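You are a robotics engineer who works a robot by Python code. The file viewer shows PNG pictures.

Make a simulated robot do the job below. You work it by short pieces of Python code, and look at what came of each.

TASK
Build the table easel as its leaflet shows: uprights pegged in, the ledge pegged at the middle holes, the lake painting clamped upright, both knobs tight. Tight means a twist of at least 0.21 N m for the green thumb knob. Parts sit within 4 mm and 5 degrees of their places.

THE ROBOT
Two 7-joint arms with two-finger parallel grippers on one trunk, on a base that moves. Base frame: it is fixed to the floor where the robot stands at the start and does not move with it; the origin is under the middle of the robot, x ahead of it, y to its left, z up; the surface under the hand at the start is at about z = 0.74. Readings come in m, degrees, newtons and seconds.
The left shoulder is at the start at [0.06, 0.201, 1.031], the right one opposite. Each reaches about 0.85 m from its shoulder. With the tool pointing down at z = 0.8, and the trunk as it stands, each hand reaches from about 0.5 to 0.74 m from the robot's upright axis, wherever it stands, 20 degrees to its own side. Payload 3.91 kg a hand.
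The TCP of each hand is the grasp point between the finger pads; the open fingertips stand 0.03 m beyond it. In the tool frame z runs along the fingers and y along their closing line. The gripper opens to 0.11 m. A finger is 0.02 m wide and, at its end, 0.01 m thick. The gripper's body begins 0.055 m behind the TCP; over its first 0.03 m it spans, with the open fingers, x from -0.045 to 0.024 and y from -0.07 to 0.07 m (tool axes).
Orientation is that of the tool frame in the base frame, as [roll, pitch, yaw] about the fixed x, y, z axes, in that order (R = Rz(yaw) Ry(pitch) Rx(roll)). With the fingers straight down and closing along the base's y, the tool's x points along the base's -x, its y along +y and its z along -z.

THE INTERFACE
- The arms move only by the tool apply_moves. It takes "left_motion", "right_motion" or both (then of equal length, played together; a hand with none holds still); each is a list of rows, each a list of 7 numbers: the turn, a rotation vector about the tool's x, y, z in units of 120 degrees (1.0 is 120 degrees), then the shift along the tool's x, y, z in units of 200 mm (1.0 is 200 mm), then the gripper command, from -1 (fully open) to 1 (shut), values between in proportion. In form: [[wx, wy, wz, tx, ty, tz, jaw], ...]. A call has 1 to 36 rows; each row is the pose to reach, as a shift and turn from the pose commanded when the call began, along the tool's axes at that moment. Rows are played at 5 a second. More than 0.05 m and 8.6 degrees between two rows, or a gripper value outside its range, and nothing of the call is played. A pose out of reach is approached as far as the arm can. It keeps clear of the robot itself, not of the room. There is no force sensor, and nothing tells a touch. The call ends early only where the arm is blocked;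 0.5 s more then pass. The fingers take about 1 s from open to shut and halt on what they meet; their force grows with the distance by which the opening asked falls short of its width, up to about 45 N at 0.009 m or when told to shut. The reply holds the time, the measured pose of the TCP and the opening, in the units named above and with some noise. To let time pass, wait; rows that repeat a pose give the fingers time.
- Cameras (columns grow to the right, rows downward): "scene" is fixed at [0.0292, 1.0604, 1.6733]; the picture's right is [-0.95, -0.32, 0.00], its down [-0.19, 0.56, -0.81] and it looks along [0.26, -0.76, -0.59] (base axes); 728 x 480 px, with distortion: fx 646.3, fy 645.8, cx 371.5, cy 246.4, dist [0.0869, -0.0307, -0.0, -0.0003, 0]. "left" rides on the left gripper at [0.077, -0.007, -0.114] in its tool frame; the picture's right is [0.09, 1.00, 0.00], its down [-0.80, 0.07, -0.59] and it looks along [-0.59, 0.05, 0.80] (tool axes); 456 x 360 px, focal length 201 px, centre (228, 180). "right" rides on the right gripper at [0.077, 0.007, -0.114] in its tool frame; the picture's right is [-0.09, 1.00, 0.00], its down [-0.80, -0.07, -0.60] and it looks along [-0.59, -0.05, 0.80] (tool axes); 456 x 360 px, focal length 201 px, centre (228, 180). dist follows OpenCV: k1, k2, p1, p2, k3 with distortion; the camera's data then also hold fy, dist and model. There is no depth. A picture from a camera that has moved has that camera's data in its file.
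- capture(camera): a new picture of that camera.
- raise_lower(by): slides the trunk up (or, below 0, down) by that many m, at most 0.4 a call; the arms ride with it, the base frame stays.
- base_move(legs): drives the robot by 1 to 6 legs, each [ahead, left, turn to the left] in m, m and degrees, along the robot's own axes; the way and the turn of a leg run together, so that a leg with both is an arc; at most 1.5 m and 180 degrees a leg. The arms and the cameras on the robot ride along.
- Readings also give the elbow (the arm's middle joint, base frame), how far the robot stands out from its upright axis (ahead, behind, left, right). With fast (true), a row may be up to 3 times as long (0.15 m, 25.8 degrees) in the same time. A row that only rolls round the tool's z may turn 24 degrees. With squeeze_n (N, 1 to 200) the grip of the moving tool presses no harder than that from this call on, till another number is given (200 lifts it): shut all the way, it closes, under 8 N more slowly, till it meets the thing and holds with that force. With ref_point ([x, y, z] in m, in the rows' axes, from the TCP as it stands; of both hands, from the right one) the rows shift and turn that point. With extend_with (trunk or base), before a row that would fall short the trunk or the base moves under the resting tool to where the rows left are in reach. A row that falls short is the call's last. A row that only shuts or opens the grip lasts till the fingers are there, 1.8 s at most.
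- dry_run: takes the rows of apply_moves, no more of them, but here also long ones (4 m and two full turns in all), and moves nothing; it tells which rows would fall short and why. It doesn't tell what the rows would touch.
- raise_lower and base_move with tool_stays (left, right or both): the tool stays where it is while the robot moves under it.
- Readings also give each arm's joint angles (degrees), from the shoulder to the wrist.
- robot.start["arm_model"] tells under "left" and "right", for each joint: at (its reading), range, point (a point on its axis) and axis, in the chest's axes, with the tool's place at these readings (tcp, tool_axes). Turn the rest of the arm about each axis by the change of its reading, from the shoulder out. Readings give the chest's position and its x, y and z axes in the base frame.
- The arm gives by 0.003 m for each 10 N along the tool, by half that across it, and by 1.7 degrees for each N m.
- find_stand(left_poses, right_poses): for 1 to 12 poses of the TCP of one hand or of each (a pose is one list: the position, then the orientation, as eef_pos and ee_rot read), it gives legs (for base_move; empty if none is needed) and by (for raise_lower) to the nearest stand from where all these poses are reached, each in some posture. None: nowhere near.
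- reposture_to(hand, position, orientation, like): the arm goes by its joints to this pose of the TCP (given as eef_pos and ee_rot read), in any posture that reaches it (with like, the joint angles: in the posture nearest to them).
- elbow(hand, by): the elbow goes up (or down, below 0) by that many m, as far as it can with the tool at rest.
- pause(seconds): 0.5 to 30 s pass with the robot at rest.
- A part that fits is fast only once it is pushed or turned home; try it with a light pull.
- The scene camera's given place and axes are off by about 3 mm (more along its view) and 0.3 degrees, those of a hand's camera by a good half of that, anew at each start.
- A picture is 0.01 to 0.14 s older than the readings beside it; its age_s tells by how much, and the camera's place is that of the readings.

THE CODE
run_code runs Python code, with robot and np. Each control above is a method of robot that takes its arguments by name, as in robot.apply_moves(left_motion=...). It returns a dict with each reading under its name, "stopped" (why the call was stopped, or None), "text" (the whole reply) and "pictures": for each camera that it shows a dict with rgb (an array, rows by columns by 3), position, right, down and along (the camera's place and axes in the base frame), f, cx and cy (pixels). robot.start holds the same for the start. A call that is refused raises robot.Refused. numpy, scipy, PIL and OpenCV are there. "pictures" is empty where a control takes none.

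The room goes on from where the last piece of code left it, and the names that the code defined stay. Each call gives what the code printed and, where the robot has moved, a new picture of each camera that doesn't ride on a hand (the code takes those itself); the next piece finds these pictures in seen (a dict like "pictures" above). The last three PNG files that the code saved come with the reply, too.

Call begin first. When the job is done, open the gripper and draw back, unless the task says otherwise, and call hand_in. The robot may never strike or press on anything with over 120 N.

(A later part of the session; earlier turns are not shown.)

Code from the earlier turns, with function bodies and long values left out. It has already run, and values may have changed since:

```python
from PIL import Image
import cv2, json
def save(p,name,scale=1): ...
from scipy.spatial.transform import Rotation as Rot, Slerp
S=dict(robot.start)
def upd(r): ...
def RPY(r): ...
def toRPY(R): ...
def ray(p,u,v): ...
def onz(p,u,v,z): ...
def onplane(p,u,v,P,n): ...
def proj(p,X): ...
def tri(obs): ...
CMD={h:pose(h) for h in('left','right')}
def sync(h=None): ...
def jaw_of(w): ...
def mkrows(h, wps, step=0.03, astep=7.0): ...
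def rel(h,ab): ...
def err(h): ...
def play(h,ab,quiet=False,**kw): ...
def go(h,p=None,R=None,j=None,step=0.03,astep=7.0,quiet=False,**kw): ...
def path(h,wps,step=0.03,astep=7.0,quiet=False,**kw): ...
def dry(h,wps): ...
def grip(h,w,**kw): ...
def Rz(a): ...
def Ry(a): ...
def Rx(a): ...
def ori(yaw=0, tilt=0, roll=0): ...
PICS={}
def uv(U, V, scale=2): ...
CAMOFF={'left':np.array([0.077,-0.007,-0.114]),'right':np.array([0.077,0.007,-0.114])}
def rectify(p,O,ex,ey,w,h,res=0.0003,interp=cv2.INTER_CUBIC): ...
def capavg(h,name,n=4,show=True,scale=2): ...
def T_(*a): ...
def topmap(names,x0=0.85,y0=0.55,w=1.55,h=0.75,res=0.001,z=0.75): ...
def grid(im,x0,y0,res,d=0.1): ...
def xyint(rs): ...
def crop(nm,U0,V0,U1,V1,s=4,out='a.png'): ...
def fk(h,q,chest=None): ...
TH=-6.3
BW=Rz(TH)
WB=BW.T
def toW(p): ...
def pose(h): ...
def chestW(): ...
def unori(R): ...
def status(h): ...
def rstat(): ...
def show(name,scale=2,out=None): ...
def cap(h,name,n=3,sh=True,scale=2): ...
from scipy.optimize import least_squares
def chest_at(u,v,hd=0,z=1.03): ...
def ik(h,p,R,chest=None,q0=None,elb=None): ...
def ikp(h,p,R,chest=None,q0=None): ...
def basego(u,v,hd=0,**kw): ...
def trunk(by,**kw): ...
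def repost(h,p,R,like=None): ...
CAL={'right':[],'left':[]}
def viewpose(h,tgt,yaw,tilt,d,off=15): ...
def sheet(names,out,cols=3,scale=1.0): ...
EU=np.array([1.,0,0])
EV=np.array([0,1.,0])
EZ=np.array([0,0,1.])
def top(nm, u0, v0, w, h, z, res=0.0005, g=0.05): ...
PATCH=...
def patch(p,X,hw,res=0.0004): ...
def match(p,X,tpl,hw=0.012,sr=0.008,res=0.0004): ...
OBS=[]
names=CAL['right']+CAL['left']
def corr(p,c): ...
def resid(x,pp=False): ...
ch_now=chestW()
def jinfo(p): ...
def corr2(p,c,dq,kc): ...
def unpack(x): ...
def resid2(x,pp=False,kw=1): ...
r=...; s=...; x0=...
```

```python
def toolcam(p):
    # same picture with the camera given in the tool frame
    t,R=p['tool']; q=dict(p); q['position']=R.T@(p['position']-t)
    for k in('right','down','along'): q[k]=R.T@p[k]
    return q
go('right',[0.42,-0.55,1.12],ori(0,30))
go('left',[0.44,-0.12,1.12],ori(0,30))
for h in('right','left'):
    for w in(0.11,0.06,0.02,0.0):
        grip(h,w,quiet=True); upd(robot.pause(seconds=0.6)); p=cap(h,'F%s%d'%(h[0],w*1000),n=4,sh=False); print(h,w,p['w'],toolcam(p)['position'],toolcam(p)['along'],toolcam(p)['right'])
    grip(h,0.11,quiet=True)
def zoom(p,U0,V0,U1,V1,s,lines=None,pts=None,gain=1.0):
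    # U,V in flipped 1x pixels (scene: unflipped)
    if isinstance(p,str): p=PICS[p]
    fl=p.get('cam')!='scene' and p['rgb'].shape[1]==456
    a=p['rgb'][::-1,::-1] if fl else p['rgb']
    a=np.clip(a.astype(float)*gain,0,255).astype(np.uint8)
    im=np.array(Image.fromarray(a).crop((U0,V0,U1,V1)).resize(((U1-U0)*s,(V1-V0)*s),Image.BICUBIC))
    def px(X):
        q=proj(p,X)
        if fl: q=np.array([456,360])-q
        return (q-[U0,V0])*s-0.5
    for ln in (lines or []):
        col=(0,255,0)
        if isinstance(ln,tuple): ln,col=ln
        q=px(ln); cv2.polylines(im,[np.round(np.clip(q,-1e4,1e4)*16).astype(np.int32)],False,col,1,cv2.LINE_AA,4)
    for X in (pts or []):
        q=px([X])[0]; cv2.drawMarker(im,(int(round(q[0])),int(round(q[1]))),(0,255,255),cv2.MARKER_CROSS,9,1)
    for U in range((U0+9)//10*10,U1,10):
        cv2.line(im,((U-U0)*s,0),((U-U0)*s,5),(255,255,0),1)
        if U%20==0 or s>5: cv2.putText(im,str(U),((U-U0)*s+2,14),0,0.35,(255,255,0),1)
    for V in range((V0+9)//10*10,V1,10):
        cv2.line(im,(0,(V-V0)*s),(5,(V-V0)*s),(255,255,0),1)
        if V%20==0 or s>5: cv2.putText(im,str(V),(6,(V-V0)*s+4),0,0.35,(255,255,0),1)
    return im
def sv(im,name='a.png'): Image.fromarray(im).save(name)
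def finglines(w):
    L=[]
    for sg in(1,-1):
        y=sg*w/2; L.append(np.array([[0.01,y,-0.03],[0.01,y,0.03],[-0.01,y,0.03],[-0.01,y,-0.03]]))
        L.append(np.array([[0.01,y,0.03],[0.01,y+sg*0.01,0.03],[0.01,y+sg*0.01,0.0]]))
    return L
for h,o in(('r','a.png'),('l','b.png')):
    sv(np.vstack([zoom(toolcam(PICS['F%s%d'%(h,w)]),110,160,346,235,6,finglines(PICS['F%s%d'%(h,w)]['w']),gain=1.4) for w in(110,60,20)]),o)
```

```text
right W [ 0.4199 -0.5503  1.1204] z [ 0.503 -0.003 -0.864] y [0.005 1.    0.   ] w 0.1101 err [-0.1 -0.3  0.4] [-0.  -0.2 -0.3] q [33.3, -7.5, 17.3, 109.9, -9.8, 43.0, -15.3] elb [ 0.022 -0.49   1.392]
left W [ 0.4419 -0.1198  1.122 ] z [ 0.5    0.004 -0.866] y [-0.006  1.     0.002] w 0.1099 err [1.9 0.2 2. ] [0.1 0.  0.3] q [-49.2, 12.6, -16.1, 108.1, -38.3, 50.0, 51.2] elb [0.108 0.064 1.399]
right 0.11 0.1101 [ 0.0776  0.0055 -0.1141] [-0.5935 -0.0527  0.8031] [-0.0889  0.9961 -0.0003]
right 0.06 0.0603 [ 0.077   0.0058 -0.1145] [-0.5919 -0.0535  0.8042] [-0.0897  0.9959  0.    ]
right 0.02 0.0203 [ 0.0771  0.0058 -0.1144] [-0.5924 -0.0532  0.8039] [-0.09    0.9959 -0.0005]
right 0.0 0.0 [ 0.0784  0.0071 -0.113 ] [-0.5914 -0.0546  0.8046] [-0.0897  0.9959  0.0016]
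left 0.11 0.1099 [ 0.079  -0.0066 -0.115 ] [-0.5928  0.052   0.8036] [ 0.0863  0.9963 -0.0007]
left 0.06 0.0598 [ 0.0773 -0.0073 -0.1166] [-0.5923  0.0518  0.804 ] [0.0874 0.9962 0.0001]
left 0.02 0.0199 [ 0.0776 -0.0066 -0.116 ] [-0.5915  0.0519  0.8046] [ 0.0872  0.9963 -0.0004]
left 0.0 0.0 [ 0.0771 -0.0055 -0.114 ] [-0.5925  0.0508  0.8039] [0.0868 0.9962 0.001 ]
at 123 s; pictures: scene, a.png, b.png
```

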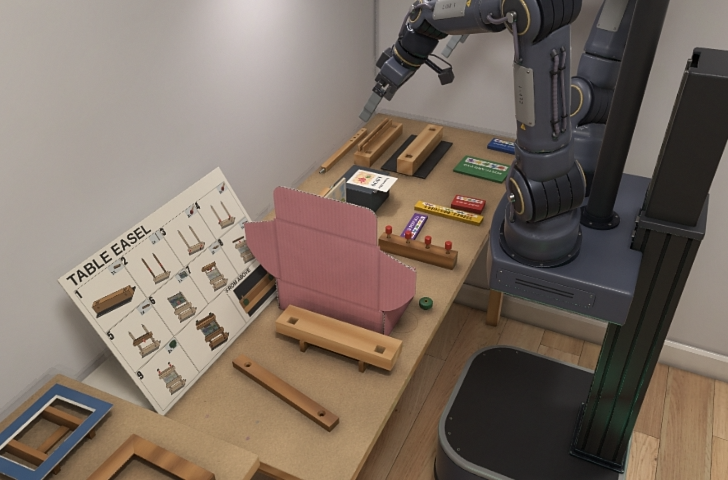

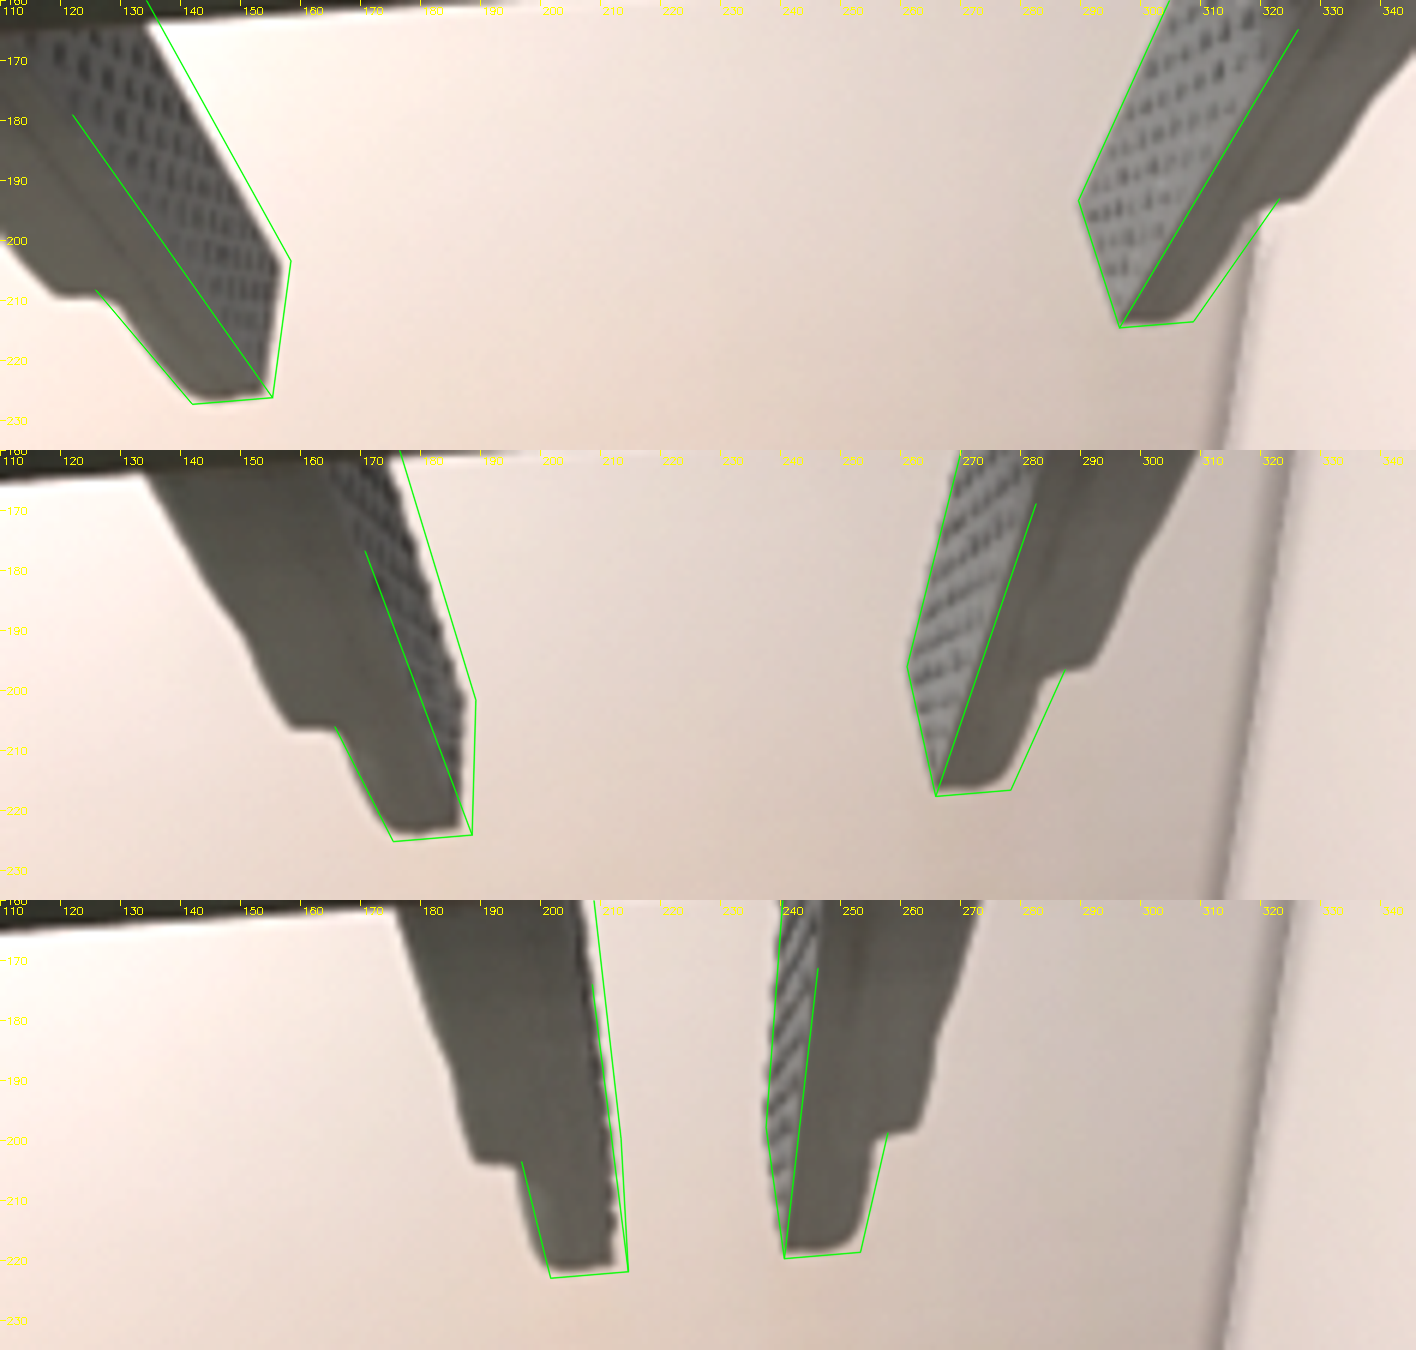

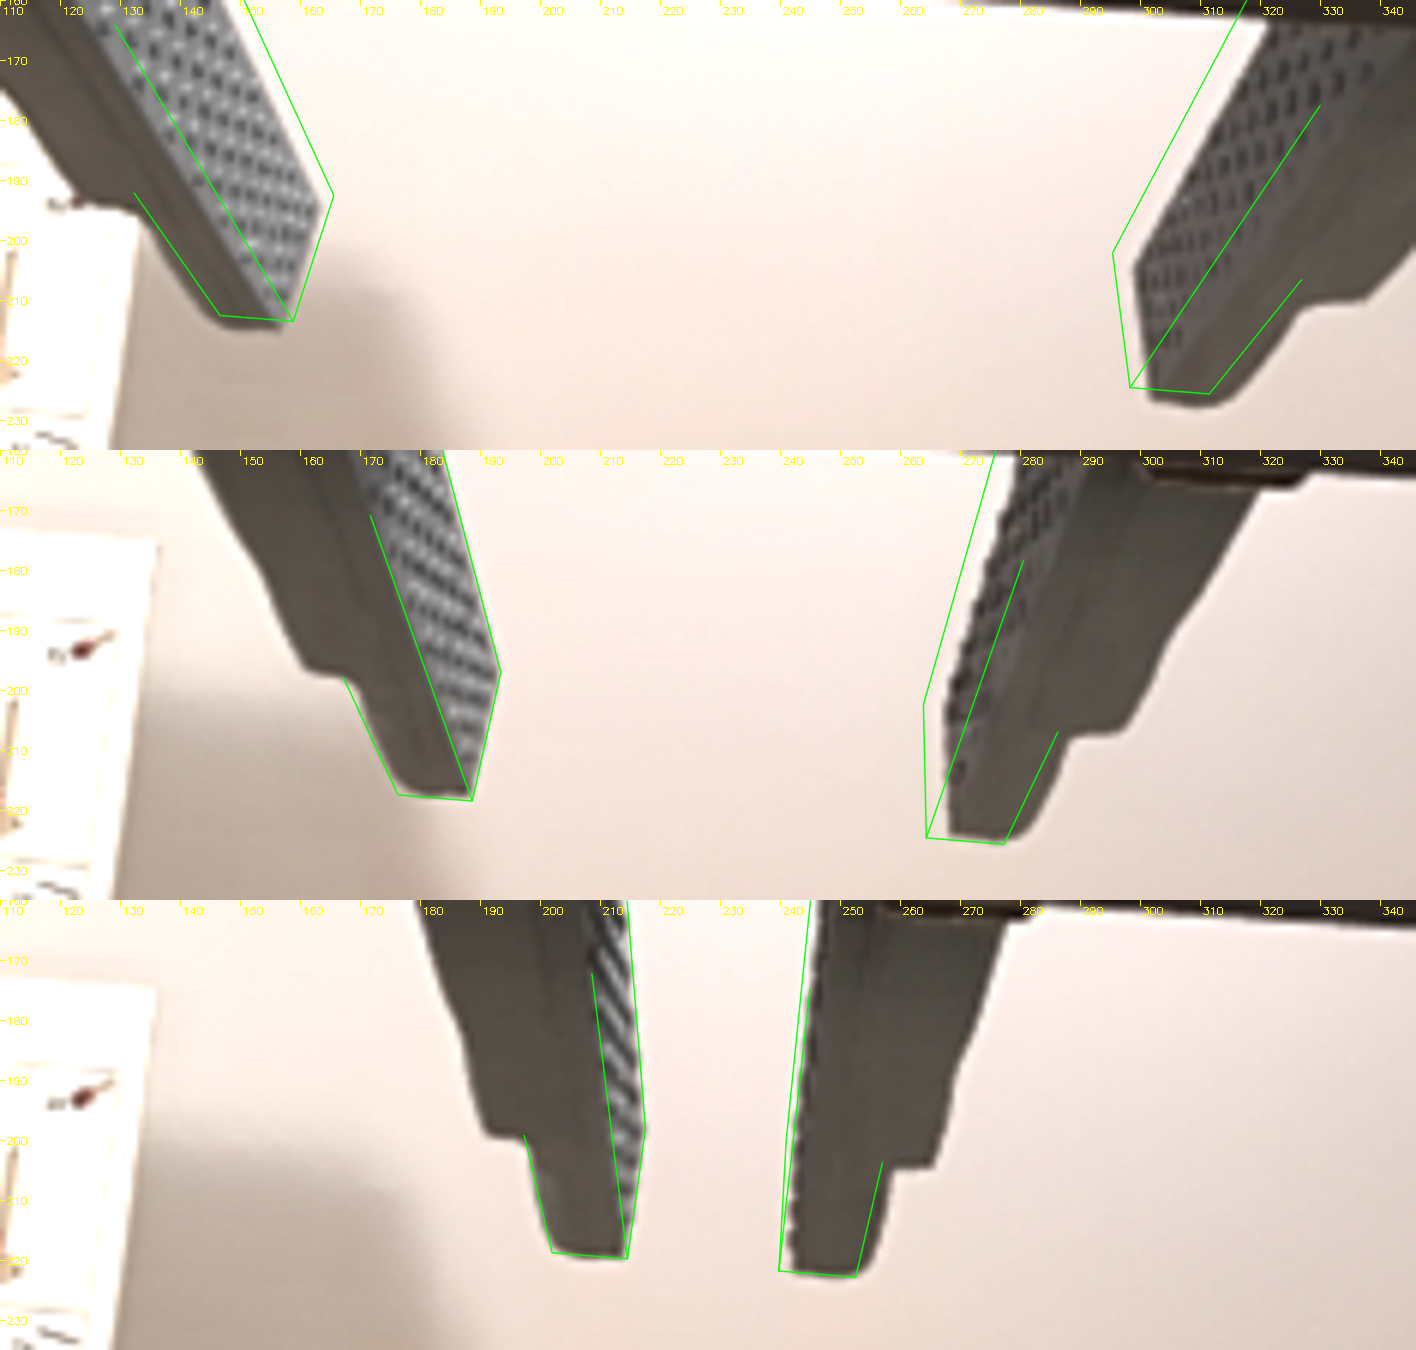

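```python
h='right'
for mode in('hold','jaw'):
    A=[]
    for i in range(6):
        j=-1 if mode=='hold' else (-0.8 if i%2 else -1)
        play(h,[(CMD[h][0],CMD[h][1],j)],quiet=True)
        p=cap(h,'t',n=1,sh=False); e,a=err(h)
        t,R=CMD[h]; ec=(p['position']-(t+R@CAMOFF[h]))*1000
        print(mode,e.round(1),a.round(2),ec.round(1),p['along'],S[h+'_joint angles'],S['chest position'],S['left_eef_pos'],S['clock'])
```

```text
hold [-0.6  1.2 -0.5] [-0.09  0.3  -0.15] [-1.2  1.1  1. ] [ 0.9126 -0.0552 -0.4053] [33.3, -7.4, 17.4, 109.8, -10.2, 43.4, -15.2] [-0.0213, -0.1977, 1.0696] [0.426, -0.1681, 1.1237] 122.9
hold [-0.6  1.2 -0.5] [-0.09  0.3  -0.15] [-1.2  1.1  1. ] [ 0.9126 -0.0553 -0.4053] [33.3, -7.4, 17.4, 109.8, -10.2, 43.4, -15.2] [-0.0213, -0.1977, 1.0696] [0.426, -0.1681, 1.1237] 123.2
hold [-0.6  1.2 -0.5] [-0.09  0.3  -0.15] [-1.2  1.1  1. ] [ 0.9126 -0.0553 -0.4053] [33.3, -7.4, 17.4, 109.8, -10.2, 43.4, -15.2] [-0.0213, -0.1977, 1.0696] [0.426, -0.1681, 1.1237] 123.5
hold [-0.6  1.2 -0.5] [-0.09  0.3  -0.15] [-1.2  1.1  1. ] [ 0.9126 -0.0552 -0.4053] [33.3, -7.4, 17.4, 109.8, -10.2, 43.4, -15.2] [-0.0213, -0.1977, 1.0696] [0.426, -0.1681, 1.1237] 123.8
hold [-0.6  1.2 -0.5] [-0.09  0.3  -0.15] [-1.2  1.1  1. ] [ 0.9126 -0.0553 -0.4053] [33.3, -7.4, 17.4, 109.8, -10.2, 43.4, -15.2] [-0.0213, -0.1977, 1.0696] [0.426, -0.1681, 1.1237] 124.1
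hold [-0.6  1.2 -0.5] [-0.09  0.3  -0.15] [-1.2  1.1  1. ] [ 0.9126 -0.0553 -0.4053] [33.3, -7.4, 17.4, 109.8, -10.2, 43.4, -15.2] [-0.0213, -0.1977, 1.0696] [0.426, -0.1681, 1.1237] 124.4
jaw [-0.6  1.2 -0.5] [-0.09  0.3  -0.15] [-1.2  1.1  1. ] [ 0.9126 -0.0553 -0.4053] [33.3, -7.4, 17.4, 109.8, -10.2, 43.4, -15.2] [-0.0213, -0.1977, 1.0696] [0.426, -0.1681, 1.1237] 124.7
jaw [-0.9  1.3  0.3] [ 0.17 -0.2  -0.2 ] [-2.5  0.2 -0.8] [ 0.9159 -0.0546 -0.3974] [33.2, -7.5, 17.2, 109.9, -9.6, 42.9, -15.6] [-0.0213, -0.1977, 1.0696] [0.426, -0.1681, 1.1237] 125.5
jaw [-1.   1.2  0.5] [ 0.17 -0.2  -0.2 ] [-2.6  0.1 -0.4] [ 0.9155 -0.0545 -0.3985] [33.2, -7.5, 17.2, 109.9, -9.6, 43.1, -15.6] [-0.0213, -0.1977, 1.0696] [0.426, -0.1681, 1.1237] 126.1
jaw [-1.   1.  -0.4] [ 0.26  0.1  -0.15] [-2.4 -0.5 -0.2] [ 0.9143 -0.0539 -0.4014] [33.2, -7.5, 17.1, 109.9, -9.6, 43.0, -15.6] [-0.0213, -0.1977, 1.0696] [0.426, -0.1681, 1.1237] 126.9
jaw [-1.1  0.9 -0.2] [ 0.26  0.1  -0.25] [-2.5 -0.6  0.1] [ 0.9139 -0.0536 -0.4024] [33.2, -7.5, 17.1, 109.9, -9.5, 43.1, -15.7] [-0.0213, -0.1977, 1.0696] [0.426, -0.1681, 1.1237] 127.5
jaw [-1.3  0.8  0. ] [ 0.09  0.1  -0.15] [-2.7 -0.6  0.3] [ 0.9142 -0.055  -0.4017] [33.2, -7.5, 17.2, 109.9, -9.8, 43.1, -15.5] [-0.0213, -0.1977, 1.0696] [0.426, -0.1681, 1.1237] 128.3
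at 128 s; pictures: scene
```

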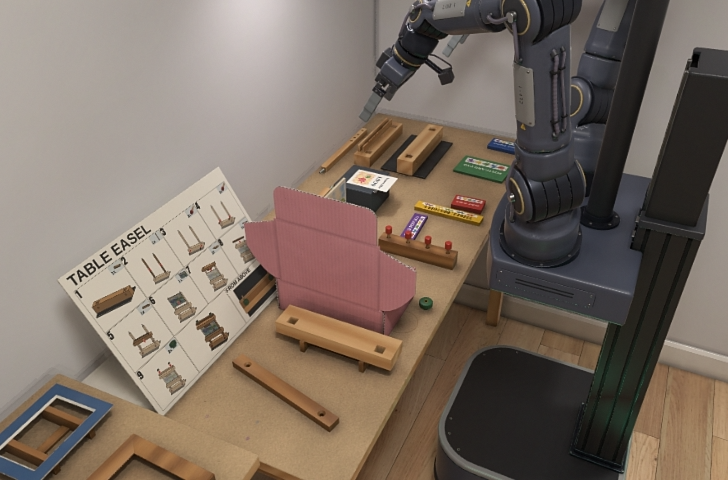

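```python
def camR(p): return np.array([p['right'],p['down'],p['along']]).T
HE={}
for h in('right','left'):
    ns=CAL[h]+['F%s%d'%(h[0],w) for w in(110,60,20,0)]
    ps=np.array([toolcam(PICS[n])['position'] for n in ns]); Rs=Rot.from_matrix([camR(toolcam(PICS[n])) for n in ns]); Rm=Rs.mean()
    print(h,ps.mean(0),ps.std(0)*1000,np.degrees((Rs*Rm.inv()).as_rotvec()).std(0))
    HE[h]=(ps.mean(0),Rm.as_matrix())
def withpose(p,t,R,he=None):
    c,A=he or HE[p['cam']]; q=dict(p); q['position']=t+R@c; q['right'],q['down'],q['along']=(R@A).T; return q
def blend(n,wc,wt,wj):
    p=PICS[n]; h=p['cam']; a=withpose(p,*p['tool']); f=fk(h,p['q'],p['chest']); b=withpose(p,f[0],f[1])
    q=dict(p); q['position']=wc*p['position']+wt*a['position']+wj*b['position']
    R=Rot.from_matrix([camR(p),camR(a),camR(b)]).mean([wc,wt,wj]).as_matrix(); q['right'],q['down'],q['along']=R.T; return q
for wts in[(1,0,0),(0,1,0),(0,0,1),(.5,.5,0),(.33,.33,.34)]:
    PB={n:blend(n,*wts) for n in names}
    def resid3(x,pp=False):
        cs,X=unpack(x); P={n:corr2(PB[n],*cs[PB[n]['cam']]) for n in names}
        r=np.array([proj(P[n],[X[k]])[0]-q for n,k,q in OBS])
        if pp: return r
        return np.concatenate([r.ravel(),x[[0,1,2,6,7,8]]/0.0015*0.7,x[[3,4,5,9,10,11]]/0.003*0.7,x[12:26]/(0.01 if wts[2] else 0.001)*0.7,x[26:33]/(1e-7)*0.7,(X-np.array([p[:3] for p in PATCH])).ravel()*5])
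    x0=np.concatenate([np.zeros(33),np.array([p[:3] for p in PATCH]).ravel()])
    s=least_squares(resid3,x0,x_scale=0.001,max_nfev=8)
    r=resid3(s.x,True); print(wts,'rms',np.sqrt((r**2).mean()),s.x[:3]*1000,np.degrees(s.x[3:6]),s.x[6:9]*1000,np.degrees(s.x[9:12]))
```

```text
right [ 0.0771  0.0065 -0.114 ] [1.2049 0.9713 0.6604] [0.0795 0.0616 0.0786]
left [ 0.0775 -0.0065 -0.115 ] [1.3817 0.8622 0.8588] [0.0605 0.0542 0.104 ]
(1, 0, 0) rms 0.40449745680598737 [-1.8989  1.592  -3.0741] [ 0.1247 -0.0895 -0.1056] [-1.069   0.2792  1.2801] [-0.0678  0.3143 -0.0357]
(0, 1, 0) rms 0.39582054884562495 [-0.505   1.9242 -1.8278] [ 0.1601 -0.1854 -0.0093] [0.3694 0.9767 1.2311] [-0.0674  0.1085  0.0221]
(0, 0, 1) rms 0.22853977036516432 [-1.2765  0.7305 -1.986 ] [ 0.0133 -0.1285 -0.0334] [ 0.2921 -0.3082  3.0999] [-0.1431  0.0512  0.0485]
(0.5, 0.5, 0) rms 0.2628889754810535 [-1.1966  1.6707 -2.2364] [ 0.1416 -0.1379 -0.0555] [-0.366   0.5513  1.4964] [-0.0649  0.2133 -0.0081]
(0.33, 0.33, 0.34) rms 0.15749769951349124 [-1.1457  1.0708 -1.6734] [ 0.0847 -0.1405 -0.0659] [-0.1126  0.209   2.0289] [-0.1202  0.1149  0.0833]
at 128 s; pictures: none, as the robot has not moved
```

```python
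# ---- logged readings and fitted kinematics
LOG=[]; EPOCH=[{'chest':[ch_now]}]
for n,p in PICS.items():
    if 'q' in p and n!='t': LOG.append(dict(h=p['cam'],q=p['q'],tool=p['tool'],cam=(p['position'],camR(p)),ep=0))
KIN={'right':np.zeros(16),'left':np.zeros(16)}; EPOCH[0]['c']=np.zeros(6); EPOCH[0]['nom']=ch_now
I0=(np.zeros(3),np.eye(3))
def fkc(h,q):
    p,R,pts,axs=fk(h,q,I0); return p,R,pts,axs
def jac(h,q):
    # linear effect of the kinematic parameters on (position, rotation) in the chest frame
    p,R,pts,axs=fkc(h,q); J=np.zeros((6,16))
    for i in range(7): J[:3,i]=np.cross(axs[i],p-pts[i]); J[3:,i]=axs[i]
    J[:3,7:10]=np.eye(3)
    for i in range(3): J[:3,10+i]=np.cross(np.eye(3)[i],p-pts[1]); J[3+i,10+i]=1
    J[:3,13]=(pts[3]-pts[1])/0.338; J[:3,14]=(pts[5]-pts[3])/0.312; J[:3,15]=R[:,2]
    return p,R,J
def model(h,q,ep=-1,full=False):
    E=EPOCH[ep]; cp,cR=E['nom']; p,R,J=jac(h,q)
    P=cp+cR@p; RR=cR@R; Jw=np.vstack([cR@J[:3],cR@J[3:]]); Je=np.eye(6)
    for i in range(3): Je[:3,3+i]=np.cross(np.eye(3)[i],P-cp)
    if full: return P,RR,Jw,Je
    d=Jw@KIN[h]+Je@E['c']; return P+d[:3],Rot.from_rotvec(d[3:]).as_matrix()@RR
def camtool(h,c): 
    R=c[1]@HE[h][1].T; return c[0]-R@HE[h][0],R
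def refit(verbose=False):
    ne=len(EPOCH); N=32+6*ne; A=np.zeros((N,N)); b=np.zeros(N)
    pr=np.array([0.004]*7+[0.002]*3+[0.003]*3+[0.0007]*3); A[np.arange(32),np.arange(32)]+=np.tile(1/pr**2,2)
    for e in range(ne): A[32+6*e+np.arange(6),32+6*e+np.arange(6)]+=1/np.array([0.0012]*3+[0.0012]*3)**2
    W=1/np.array([0.001]*3+[0.0013]*3)**2; res=[]
    for d in LOG:
        if 'lin' not in d: d['lin']=model(d['h'],d['q'],d['ep'],True)
        P,RR,Jw,Je=d['lin']; J=np.zeros((6,N)); o=0 if d['h']=='right' else 16
        J[:,o:o+16]=Jw; J[:,32+6*d['ep']:38+6*d['ep']]=Je
        if 'r' not in d or len(d['r'])<1+(d.get('cam') is not None):
            d['r']=[np.concatenate([t-P,Rot.from_matrix(R@RR.T).as_rotvec()]) for t,R in [d['tool']]+([camtool(d['h'],d['cam'])] if d.get('cam') is not None else [])]
        for r in d['r']: A+=J.T@(W[:,None]*J); b+=J.T@(W*r); res.append((J,r))
    x=np.linalg.solve(A,b); KIN['right']=x[:16]; KIN['left']=x[16:32]
    for e in range(ne): EPOCH[e]['c']=x[32+6*e:38+6*e]
    if verbose:
        rr=np.array([r-J@x for J,r in res]); print('n',len(rr),'res mm',rr[:,:3].std(0)*1000,'deg',np.degrees(rr[:,3:].std(0)))
refit(True); print(KIN['right']*1000,KIN['left']*1000,EPOCH[0]['c']*1000)
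def fuse(h,q,tool,cam=None,ep=-1):
    L=[model(h,q,ep),tool]; w=[0.55,0.225]
    if cam is not None: L.append(camtool(h,cam)); w.append(0.225)
    w=np.array(w)/sum(w)
    return sum(a*l[0] for a,l in zip(w,L)),Rot.from_matrix([l[1] for l in L]).mean(w).as_matrix()
for n,p in PICS.items():
    if 'q' in p and n!='t' and 'rawcam' not in p:
        p['rawcam']=(p['position'].copy(),camR(p)); p['rawtool']=p['tool']; p['ep']=0
        p['tool']=fuse(p['cam'],p['q'],p['rawtool'],p['rawcam'],0)
# fingertip corners (flipped pixel coordinates) read from the zooms: inner near corner and inner far corner
def Z(x,y,row): return 456-(110+x/6),360-(160+(y-450*row)/6)
FING={'right':[(0.1101,+1,0.01,Z(265,396,0)),(0.1101,-1,0.01,Z(1119,324,0)),(0.1101,1,-0.01,Z(283,263,0)),(0.1101,-1,-0.01,Z(1078,203,0)),
 (0.0603,1,0.01,Z(461,830,1)),(0.0603,-1,0.01,Z(936,791,1)),(0.0603,1,-0.01,Z(466,697,1)),(0.0603,-1,-0.01,Z(906,664,1)),(0.0203,1,0.01,Z(615,1268,2)),(0.0203,-1,0.01,Z(783,1254,2))],
 'left':[(0.1099,1,0.01,Z(283,332,0)),(0.1099,-1,0.01,Z(1150,402,0)),(0.1099,1,-0.01,Z(323,206,0)),(0.1099,-1,-0.01,Z(1133,267,0)),
 (0.0598,1,0.01,Z(472,798,1)),(0.0598,-1,0.01,Z(949,835,1)),(0.0598,1,-0.01,Z(500,672,1)),(0.0598,-1,-0.01,Z(944,706,1)),(0.0199,1,0.01,Z(627,1259,2)),(0.0199,-1,0.01,Z(792,1273,2))]}
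def he_of(h,c): return HE[h][0]+HE[h][1]@c[:3],HE[h][1]@Rot.from_rotvec(c[3:6]).as_matrix()
def resid4(x,pp=False):
    hes={'right':he_of('right',x[:6]),'left':he_of('left',x[6:12])}; X=x[15:].reshape(-1,3)
    P={n:withpose(PICS[n],*PICS[n]['tool'],hes[PICS[n]['cam']]) for n in names}
    r=np.array([proj(P[n],[X[k]])[0]-q for n,k,q in OBS]); rf=[]
    for h in FING:
        pc=withpose(PICS[CAL[h][0]],np.zeros(3),np.eye(3),hes[h])
        for w,sg,xx,q in FING[h]: rf.append(proj(pc,[[xx+np.sign(xx)*x[14],sg*(w/2+x[12]),0.03+x[13]]])[0]-q)
    if pp: return r,np.array(rf)
    return np.concatenate([r.ravel(),np.ravel(rf)*1.0,x[[0,1,2,6,7,8]]/0.002*0.5,x[[3,4,5,9,10,11]]/0.003*0.5,x[12:15]/0.0005*0.5,(X-np.array([p[:3] for p in PATCH])).ravel()*5])
s=least_squares(resid4,np.concatenate([np.zeros(15),np.array([p[:3] for p in PATCH]).ravel()]),x_scale=0.001,max_nfev=10)
r,rf=resid4(s.x,True); print('rms',np.sqrt((r**2).mean()),np.sqrt((rf**2).mean()),s.x[:3]*1000,np.degrees(s.x[3:6]),s.x[6:9]*1000,np.degrees(s.x[9:12]),s.x[12:15]*1000); print(rf.round(1).tolist())
HEC={'right':he_of('right',s.x[:6]),'left':he_of('left',s.x[6:12])}; PX=s.x[15:].reshape(-1,3); print(HEC['right'][0],HEC['left'][0]); print(PX)
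```

```text
n 62 res mm [0.7608 0.7856 0.7112] deg [0.0645 0.0726 0.083 ]
[ 0.6494  2.4669  0.8857 -1.0924 -1.1413  1.5912  0.1133  0.555   0.6115 -1.0394  0.2623 -0.2513 -0.4788  0.4579  0.0331 -0.0615] [ 0.4857  0.1822  1.0302 -0.5916 -0.231   0.1368  0.6975  1.0224 -0.2429 -0.1266  1.6464  1.3458 -0.1999  0.1962 -0.115   0.0712] [ 0.5669  0.1345 -0.4204  0.3703  0.201  -0.136 ]
rms 0.18586394120868602 0.21229948694019057 [-1.109   0.7221 -2.6486] [ 0.0097 -0.1683 -0.0172] [0.1384 0.398  1.4952] [-0.0873  0.1076 -0.0263] [ 0.9202 -0.8032 -0.2459]
[[-0.2, 0.0], [0.3, -0.3], [-0.2, -0.1], [0.1, -0.0], [-0.0, 0.0], [0.4, 0.0], [0.1, -0.5], [-0.0, -0.4], [-0.1, 0.1], [-0.1, 0.1], [0.0, 0.1], [0.1, -0.2], [-0.2, -0.0], [0.3, -0.1], [0.1, 0.1], [-0.0, -0.2], [-0.0, 0.4], [-0.2, 0.4], [0.5, -0.1], [-0.0, -0.1]]
[ 0.0782  0.0054 -0.1166] [ 0.0763 -0.0062 -0.1141]
[[ 0.3904 -0.1818  0.75  ]
 [ 0.3914 -0.2148  0.7498]
 [ 0.3934 -0.2519  0.75  ]
 [ 0.4021 -0.3184  0.7519]
 [ 0.3592 -0.3174  0.7519]
 [ 0.3144 -0.3166  0.7519]
 [ 0.2745 -0.3167  0.752 ]
 [ 0.3229 -0.381   0.754 ]
 [ 0.282  -0.3831  0.754 ]
 [ 0.5626 -0.2704  0.8157]
 [ 0.5555 -0.2946  0.8155]
 [ 0.5172 -0.2632  0.8157]
 [ 0.5172 -0.2956  0.8156]
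 [ 0.37   -0.5904  0.7484]
 [ 0.368  -0.6178  0.7485]
 [ 0.3273 -0.6105  0.7487]
 [ 0.2811 -0.5865  0.7472]
 [ 0.2791 -0.612   0.7473]]
at 128 s; pictures: none, as the robot has not moved
```

```python
def rawpose(h): return WB@np.array(S[h+'_eef_pos'],float),WB@RPY(S[h+'_ee_rot'])
CUR={}
def newepoch():
    EPOCH.append({'nom':chestW(),'c':np.zeros(6),'key':(list(S['robot x, y, heading']),list(S['trunk travel left (down, up)']))}); CUR.clear()
EPOCH[0]['key']=(list(S['robot x, y, heading']),list(S['trunk travel left (down, up)']))
def logread():
    k=EPOCH[-1]['key']
    if np.abs(np.array(k[0][:2])-S['robot x, y, heading'][:2]).max()>0.004 or abs(k[0][2]-S['robot x, y, heading'][2])>0.4 or abs(k[1][0]-S['trunk travel left (down, up)'][0])>0.0035:
        print('(new stand)'); newepoch()
    for h in('left','right'):
        t=rawpose(h); c=CUR.get(h)
        if c is None or np.linalg.norm(c['tool'][0]-t[0])>0.00035:
            CUR[h]=dict(h=h,q=list(S[h+'_joint angles']),tool=t,cam=None,ep=len(EPOCH)-1); LOG.append(CUR[h])
    refit()
def upd(r):
    for k,v in r.items():
        if k not in('pictures','text'): S[k]=v
    if r.get('stopped'): print('STOPPED:',r['stopped'])
    logread(); return r
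def pose(h):
    c=CUR[h]; return fuse(h,S[h+'_joint angles'],rawpose(h),c['cam'])
def recal(n):
    p=PICS[n]; p['tool']=fuse(p['cam'],p['q'],p['rawtool'],p['rawcam'],p['ep']); PICS[n]=withpose(p,*p['tool'],HEC[p['cam']]); return PICS[n]
def cap(h,name,n=3,sh=True,scale=2):
    ps=[robot.capture(camera=h)['pictures'][h] for i in range(n+1)][1:]
    p=dict(ps[-1]); p['rgb']=np.mean([q['rgb'].astype(float) for q in ps],0).round().astype(np.uint8)
    p=toW(p); p['cam']=h; PICS[name]=p
    if h!='scene':
        p['rawcam']=(p['position'].copy(),camR(p)); p['rawtool']=rawpose(h); p['w']=S[h+'_grip_width']; p['q']=list(S[h+'_joint angles']); p['ep']=len(EPOCH)-1
        CUR[h]['cam']=p['rawcam']; refit(); p=recal(name)
    if sh: show(name,scale)
    return p
def basego(u,v,hd=0,**kw):
    x,y,t=S['robot x, y, heading']; d=Rz(t).T@(BW@np.array([u,v,0])-np.array([x,y,0]))
    legs=[[float(d[0]),float(d[1]),0.0]]+([[0.0,0.0,float(hd+TH-t)]] if abs(hd+TH-t)>1.0 else [])
    n=len(EPOCH); r=upd(robot.base_move(legs=legs,**kw)); S['last']=r
    if len(EPOCH)==n: newepoch(); logread()
    sync(); rstat()
logread()
for n in list(PICS):
    if 'rawcam' in PICS[n]: recal(n)
def servo(h,p,R=None,tol=0.5,n=2,quiet=False,**kw):
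    # move by the difference between the wanted and the estimated pose
    p=np.array(p,float); 
    for i in range(n):
        t,Rm=pose(h); R=Rm if R is None else R
        if i>0 and np.linalg.norm(p-t)<tol/1000 and np.degrees(Rot.from_matrix(R@Rm.T).magnitude())<0.3: break
        if not go(h,CMD[h][0]+p-t,R@Rm.T@CMD[h][1],quiet=True,**kw): return False
    if not quiet: status(h)
    return True
def dmove(h,d,dR=None,about=None,**kw):
    p,R=CMD[h]; d=np.array(d,float)
    if dR is not None:
        c=p if about is None else np.array(about,float)+(p-pose(h)[0]); p=c+dR@(p-c); R=dR@R
    return go(h,p+d,R,**kw)
go('left',[0.40,0.0,1.18],ori(0,0))
go('right',[0.56,-0.58,0.95],ori(0,0)); cap('right','B1')
go('right',[0.63,-0.56,0.90],ori(0,5)); cap('right','B2')
go('right',[0.44,-0.58,0.85],ori(0,30)); cap('right','B3')
```

```text
left W [0.4015 0.0004 1.1832] z [-0.001  0.    -1.   ] y [0.002 1.    0.   ] w 0.1101 err [1.5 0.4 3.2] [ 0.   0.  -0.1] q [-35.2, 8.8, -19.5, 88.2, -16.3, 89.1, 16.6] elb [0.102 0.089 1.395]
right W [ 0.5579 -0.5811  0.9531] z [-0.003  0.002 -1.   ] y [0.002 1.    0.002] w 0.099 err [-2.1 -1.1  3.1] [ 0.1  0.2 -0.1] q [25.9, 42.3, 17.9, 68.7, -33.9, 69.3, -0.7] elb [ 0.264 -0.577  1.269]
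right W [ 0.6302 -0.5611  0.9011] z [ 0.081 -0.001 -0.997] y [ 0.002  1.    -0.001] w 0.099 err [ 0.2 -1.1  1.1] [-0.   0.4 -0.1] q [21.7, 55.3, 16.5, 55.3, -35.6, 65.0, 0.1] elb [ 0.321 -0.562  1.213]
right W [ 0.4389 -0.5819  0.8486] z [ 0.501  0.003 -0.865] y [0.    1.    0.003] w 0.099 err [-1.1 -1.9 -1.4] [ 0.2 -0.1 -0. ] q [27.6, 30.8, -8.2, 118.5, -50.9, -7.6, 14.0] elb [ 0.214 -0.574  1.315]
at 135 s; pictures: scene, B1.png, B2.png, B3.png
```

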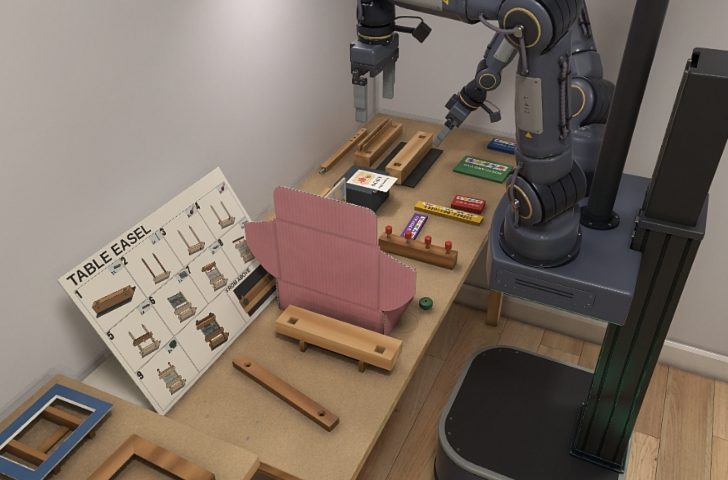

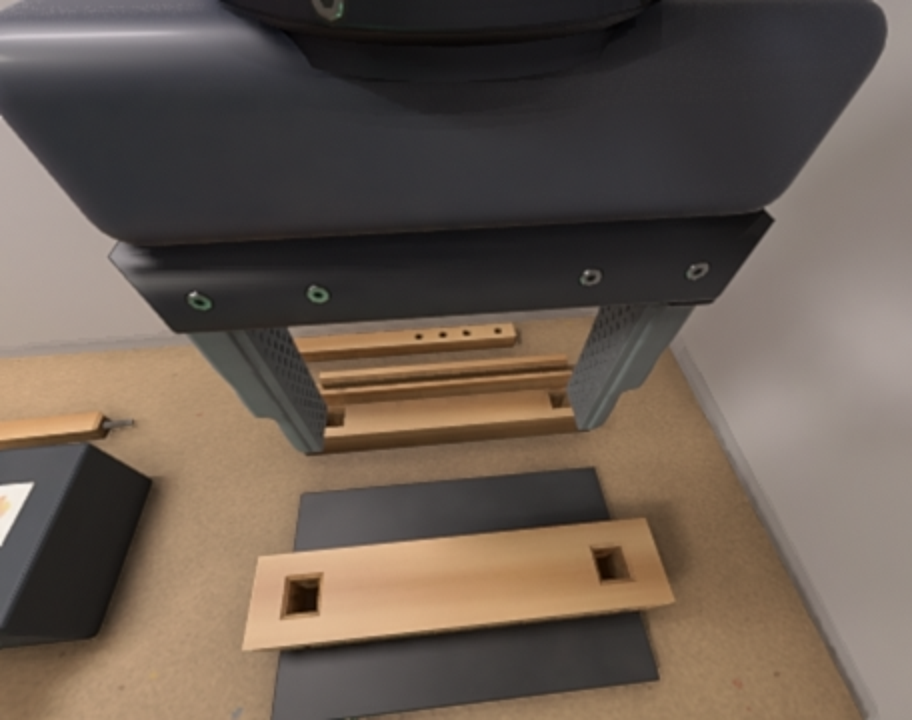

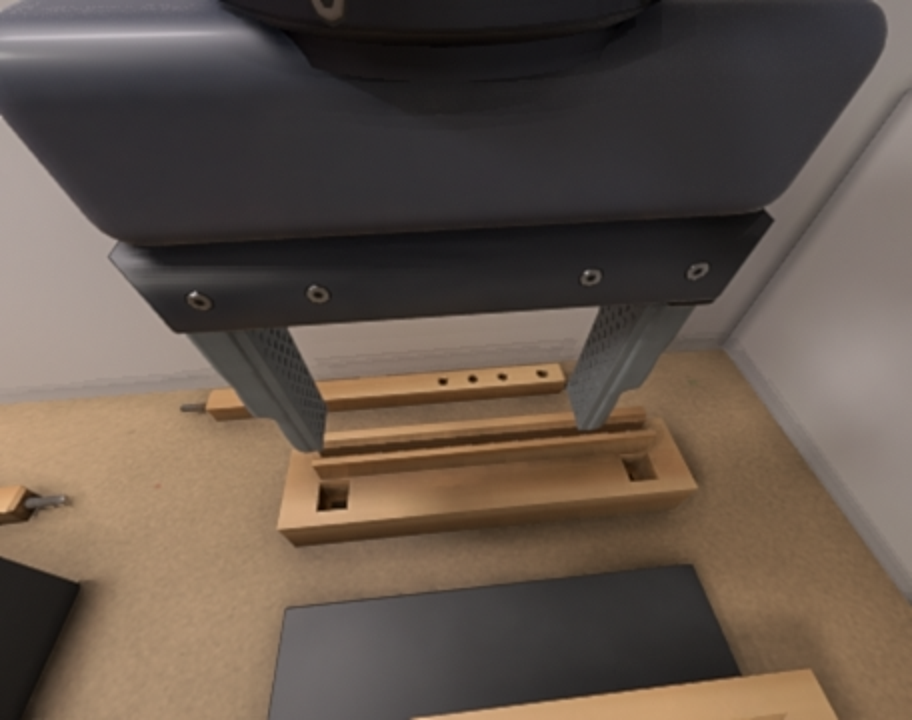

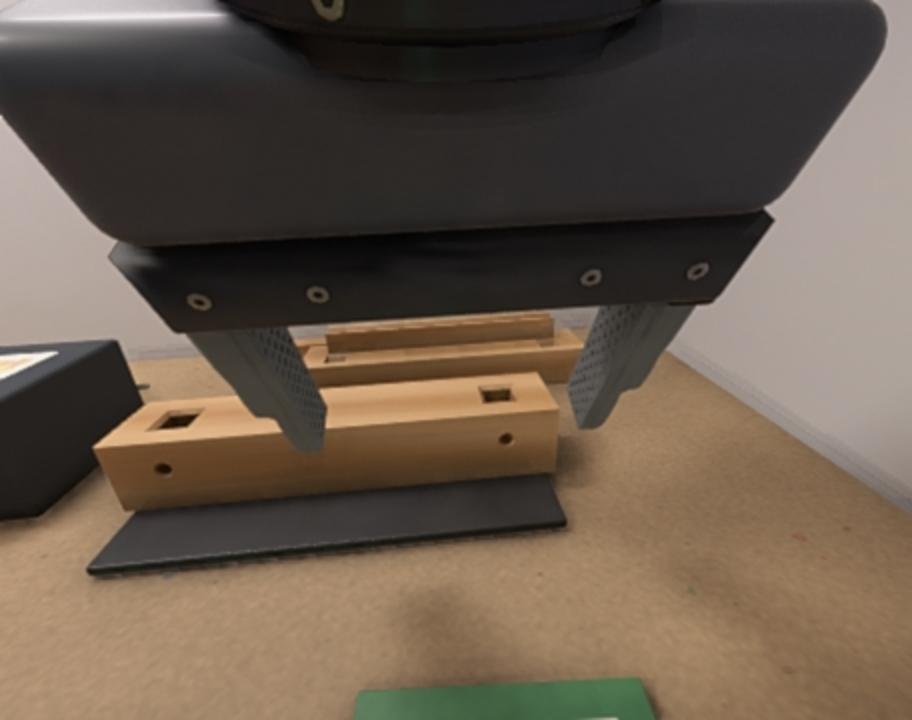

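```python
print('TLf',T_('B1',243,650,'B3',93,446)); print('TRf',T_('B1',675,602,'B3',559,407))
print('TLb',T_('B1',260,556,'B3',148,403)); print('TRb',T_('B1',644,519,'B3',538,372,'B2',811,670))
print('plate bl',T_('B1',302,493,'B2',286,608),'br',T_('B1',594,468,'B2',692,565))
print('plate fr',T_('B1',658,679,'B3',566,521))
print('ledge fl',T_('B2',277,529,'B3',309,367))
print('hole A',T_('B1',498,331,'B2',542,374,'R3',875,455),T_('B1',466,333,'B2',503,377),T_('B1',443,335,'B2',473,379),T_('B1',418,337,'B2',443,382))
sv(top('B1',0.60,-0.43,0.3,0.16,0.788,0.0002,0.01),'a.png')
sv(top('B2',0.78,-0.40,0.34,0.18,0.775,0.0002,0.01),'b.png')
def front(nm,u,v0,z0,w,h,res=0.0002,g=0.01):
    p=PICS[nm] if isinstance(nm,str) else nm
    im=rectify(p,np.array([u,v0,z0]),-EV,-EZ,w,h,res); return grid(im,z0,v0,res,g) if g else im
sv(front('B3',0.497,-0.43,0.82,0.3,0.1),'c.png')
```

```text
TLf (array([ 0.4811, -0.4449,  0.8078]), [0.0215, 0.0215])
TRf (array([ 0.494 , -0.6679,  0.8108]), [0.0285, 0.0285])
TLb (array([ 0.5281, -0.441 ,  0.8042]), [0.0237, 0.0237])
TRb (array([ 0.539 , -0.6738,  0.8153]), [0.0208, 0.0353, 0.0154])
plate bl (array([ 0.5957, -0.4629,  0.7475]), [0.0002, 0.0002]) br (array([ 0.5965, -0.7039,  0.7433]), [0.0004, 0.0004])
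plate fr (array([ 0.4586, -0.6632,  0.7666]), [0.0289, 0.0289])
ledge fl (array([ 0.6301, -0.4666,  0.7768]), [0.0055, 0.0055])
hole A (array([ 0.7438, -0.6437,  0.7535]), [0.0007, 0.0011, 0.0018]) (array([ 0.7385, -0.61  ,  0.7616]), [0.0002, 0.0002]) (array([ 0.747 , -0.5873,  0.7508]), [0.0003, 0.0003]) (array([ 0.7375, -0.562 ,  0.7619]), [0.0004, 0.0004])
at 135 s; pictures: a.png, b.png, c.png
```

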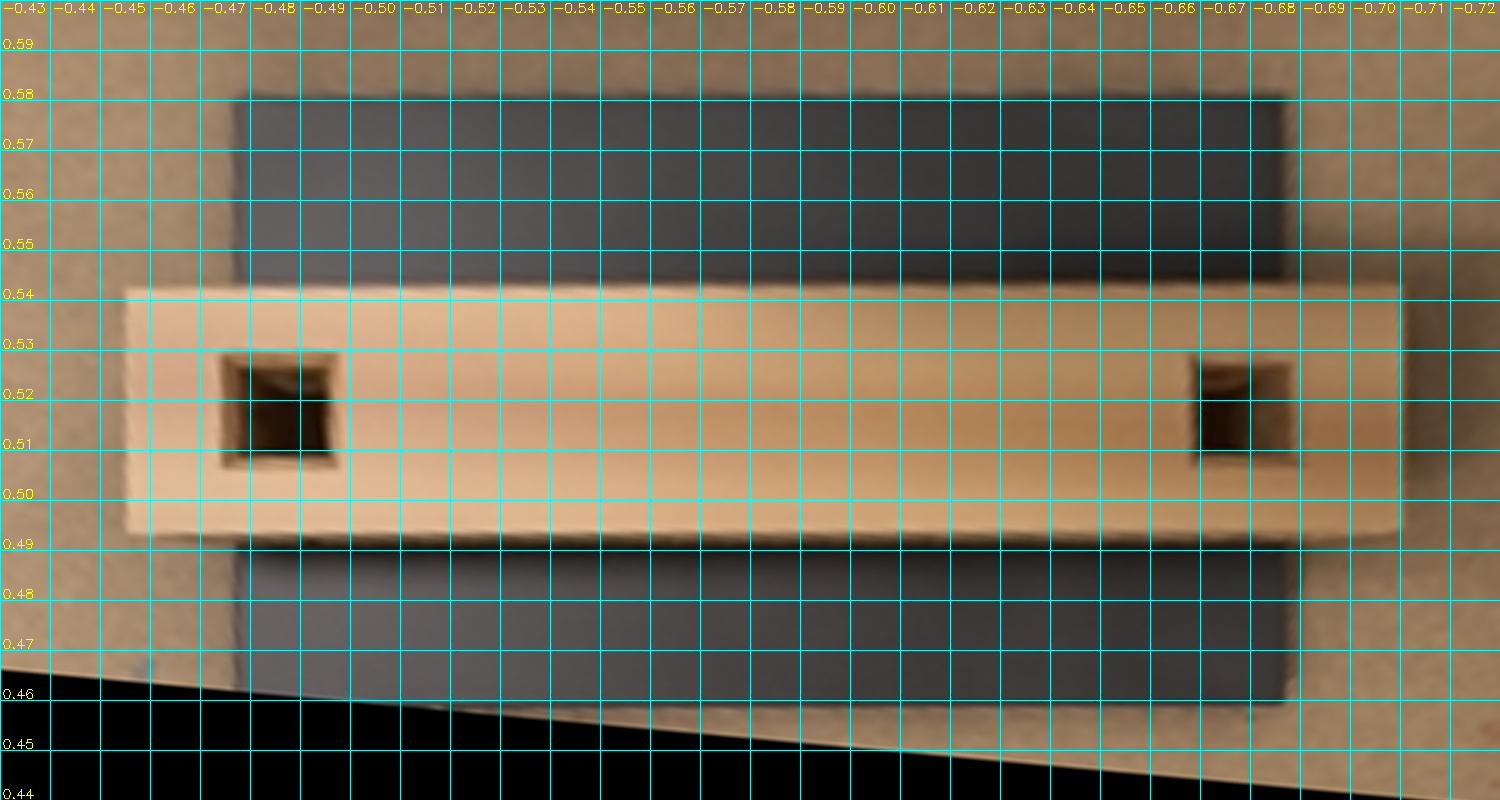

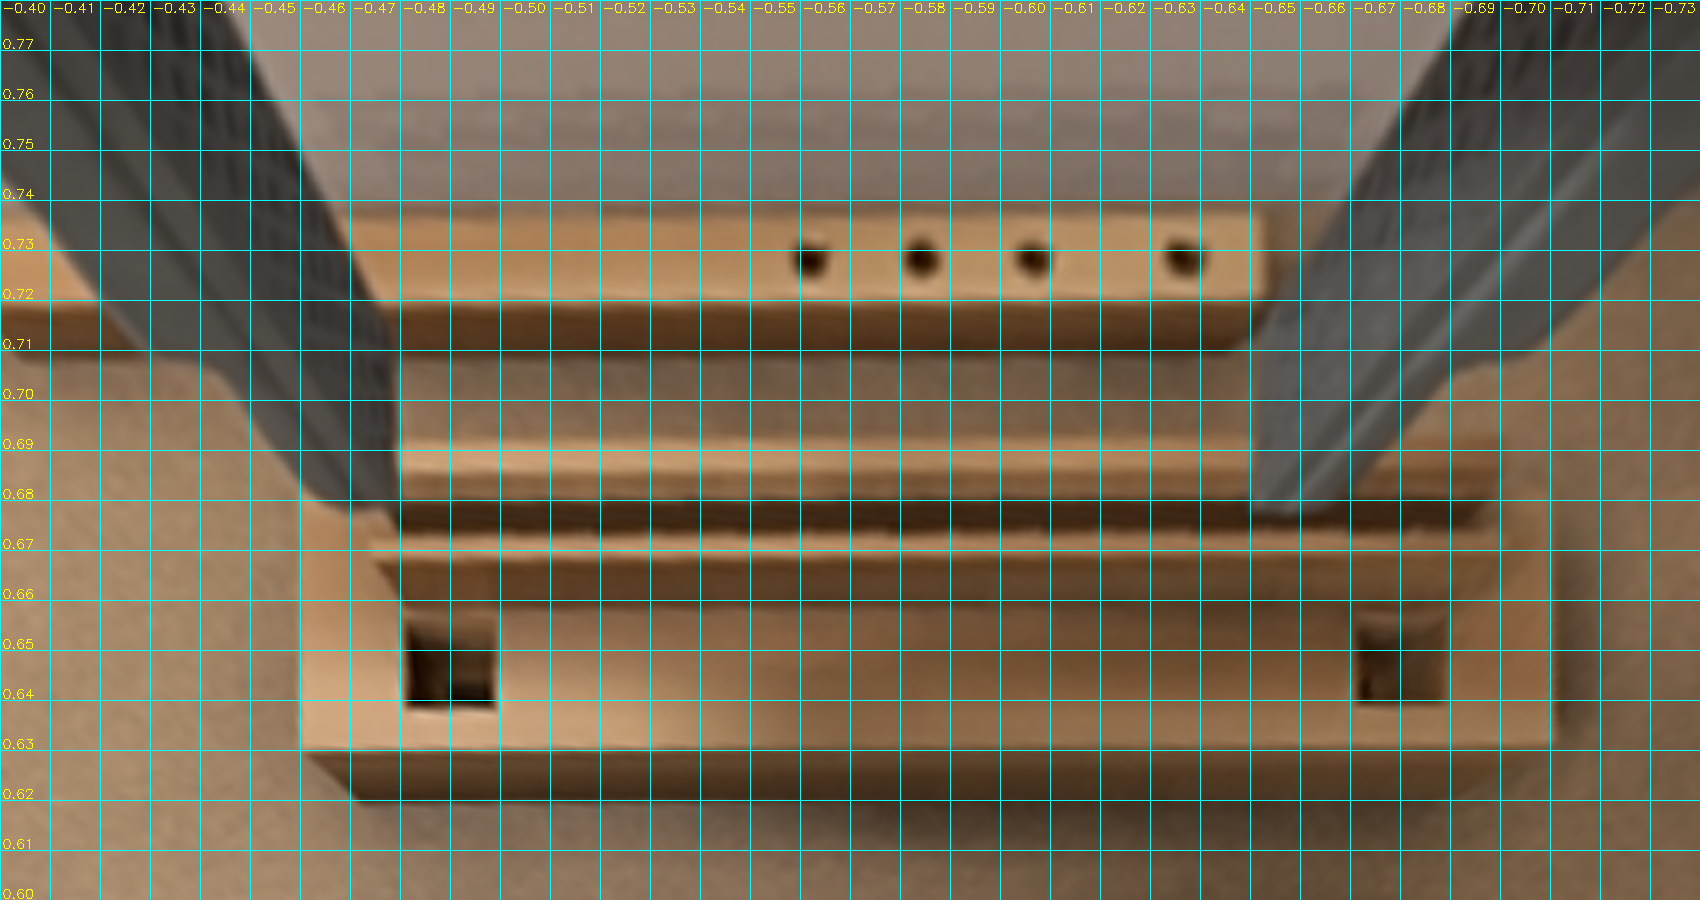

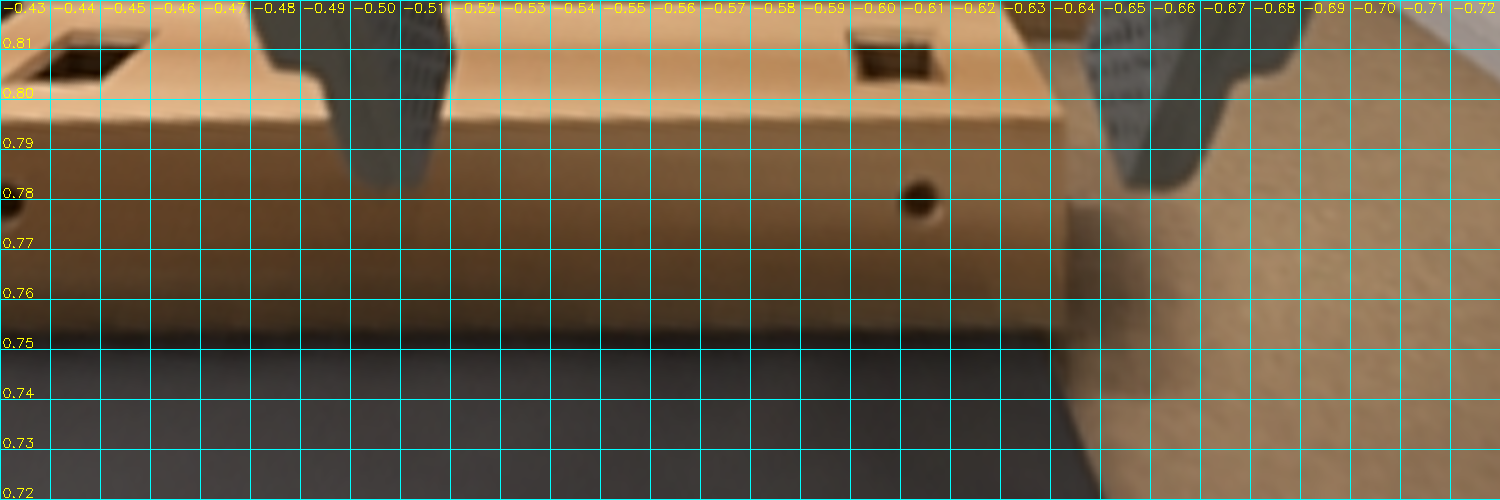

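```python
PICS['sc1']=toW(seen['scene']); PICS['sc1']['cam']='scene'; PICS['sc0']['cam']='scene'
sv(np.hstack([zoom('sc0',310,100,500,230,4),zoom('sc1',310,100,500,230,4)]),'a.png')
sv(top('B3',0.80,-0.25,0.6,0.45,0.744,0.0005,0.05),'b.png')
sv(top('B2',0.80,-0.25,0.6,0.45,0.744,0.0005,0.05),'c.png')
print(S['last']['text'])
```

```text
clock: 134.7
left_eef_pos: [0.3988, -0.0437, 1.1826]
left_ee_rot: [179.9, 0.0, 173.7]
left_grip_width: 0.1101
left_joint angles: [-35.3, 8.7, -19.5, 88.4, -16.5, 89.2, 16.8]
left_elbow: [0.1083, 0.0801, 1.3931]
right_eef_pos: [0.3723, -0.6274, 0.8488]
right_ee_rot: [179.8, 30.1, 173.5]
right_grip_width: 0.099
right_joint angles: [27.6, 30.8, -8.2, 118.5, -50.9, -7.6, 14.0]
right_elbow: [0.1502, -0.5941, 1.3146]
right joints allow a turn about the tool's z of: [340.0, -260.0]
trunk travel left (down, up): [-0.513, 0.077]
robot x, y, heading: [-0.0202, -0.196, -6.1]
stands out: [0.463, 0.287, 0.356, 0.451]
chest position: [-0.0202, -0.1976, 1.0687]
chest axes: [[0.9943, -0.107, -0.0014], [0.107, 0.9943, 0.0006], [0.0014, -0.0007, 1.0]]
at 135 s; pictures: a.png, b.png, c.png
```

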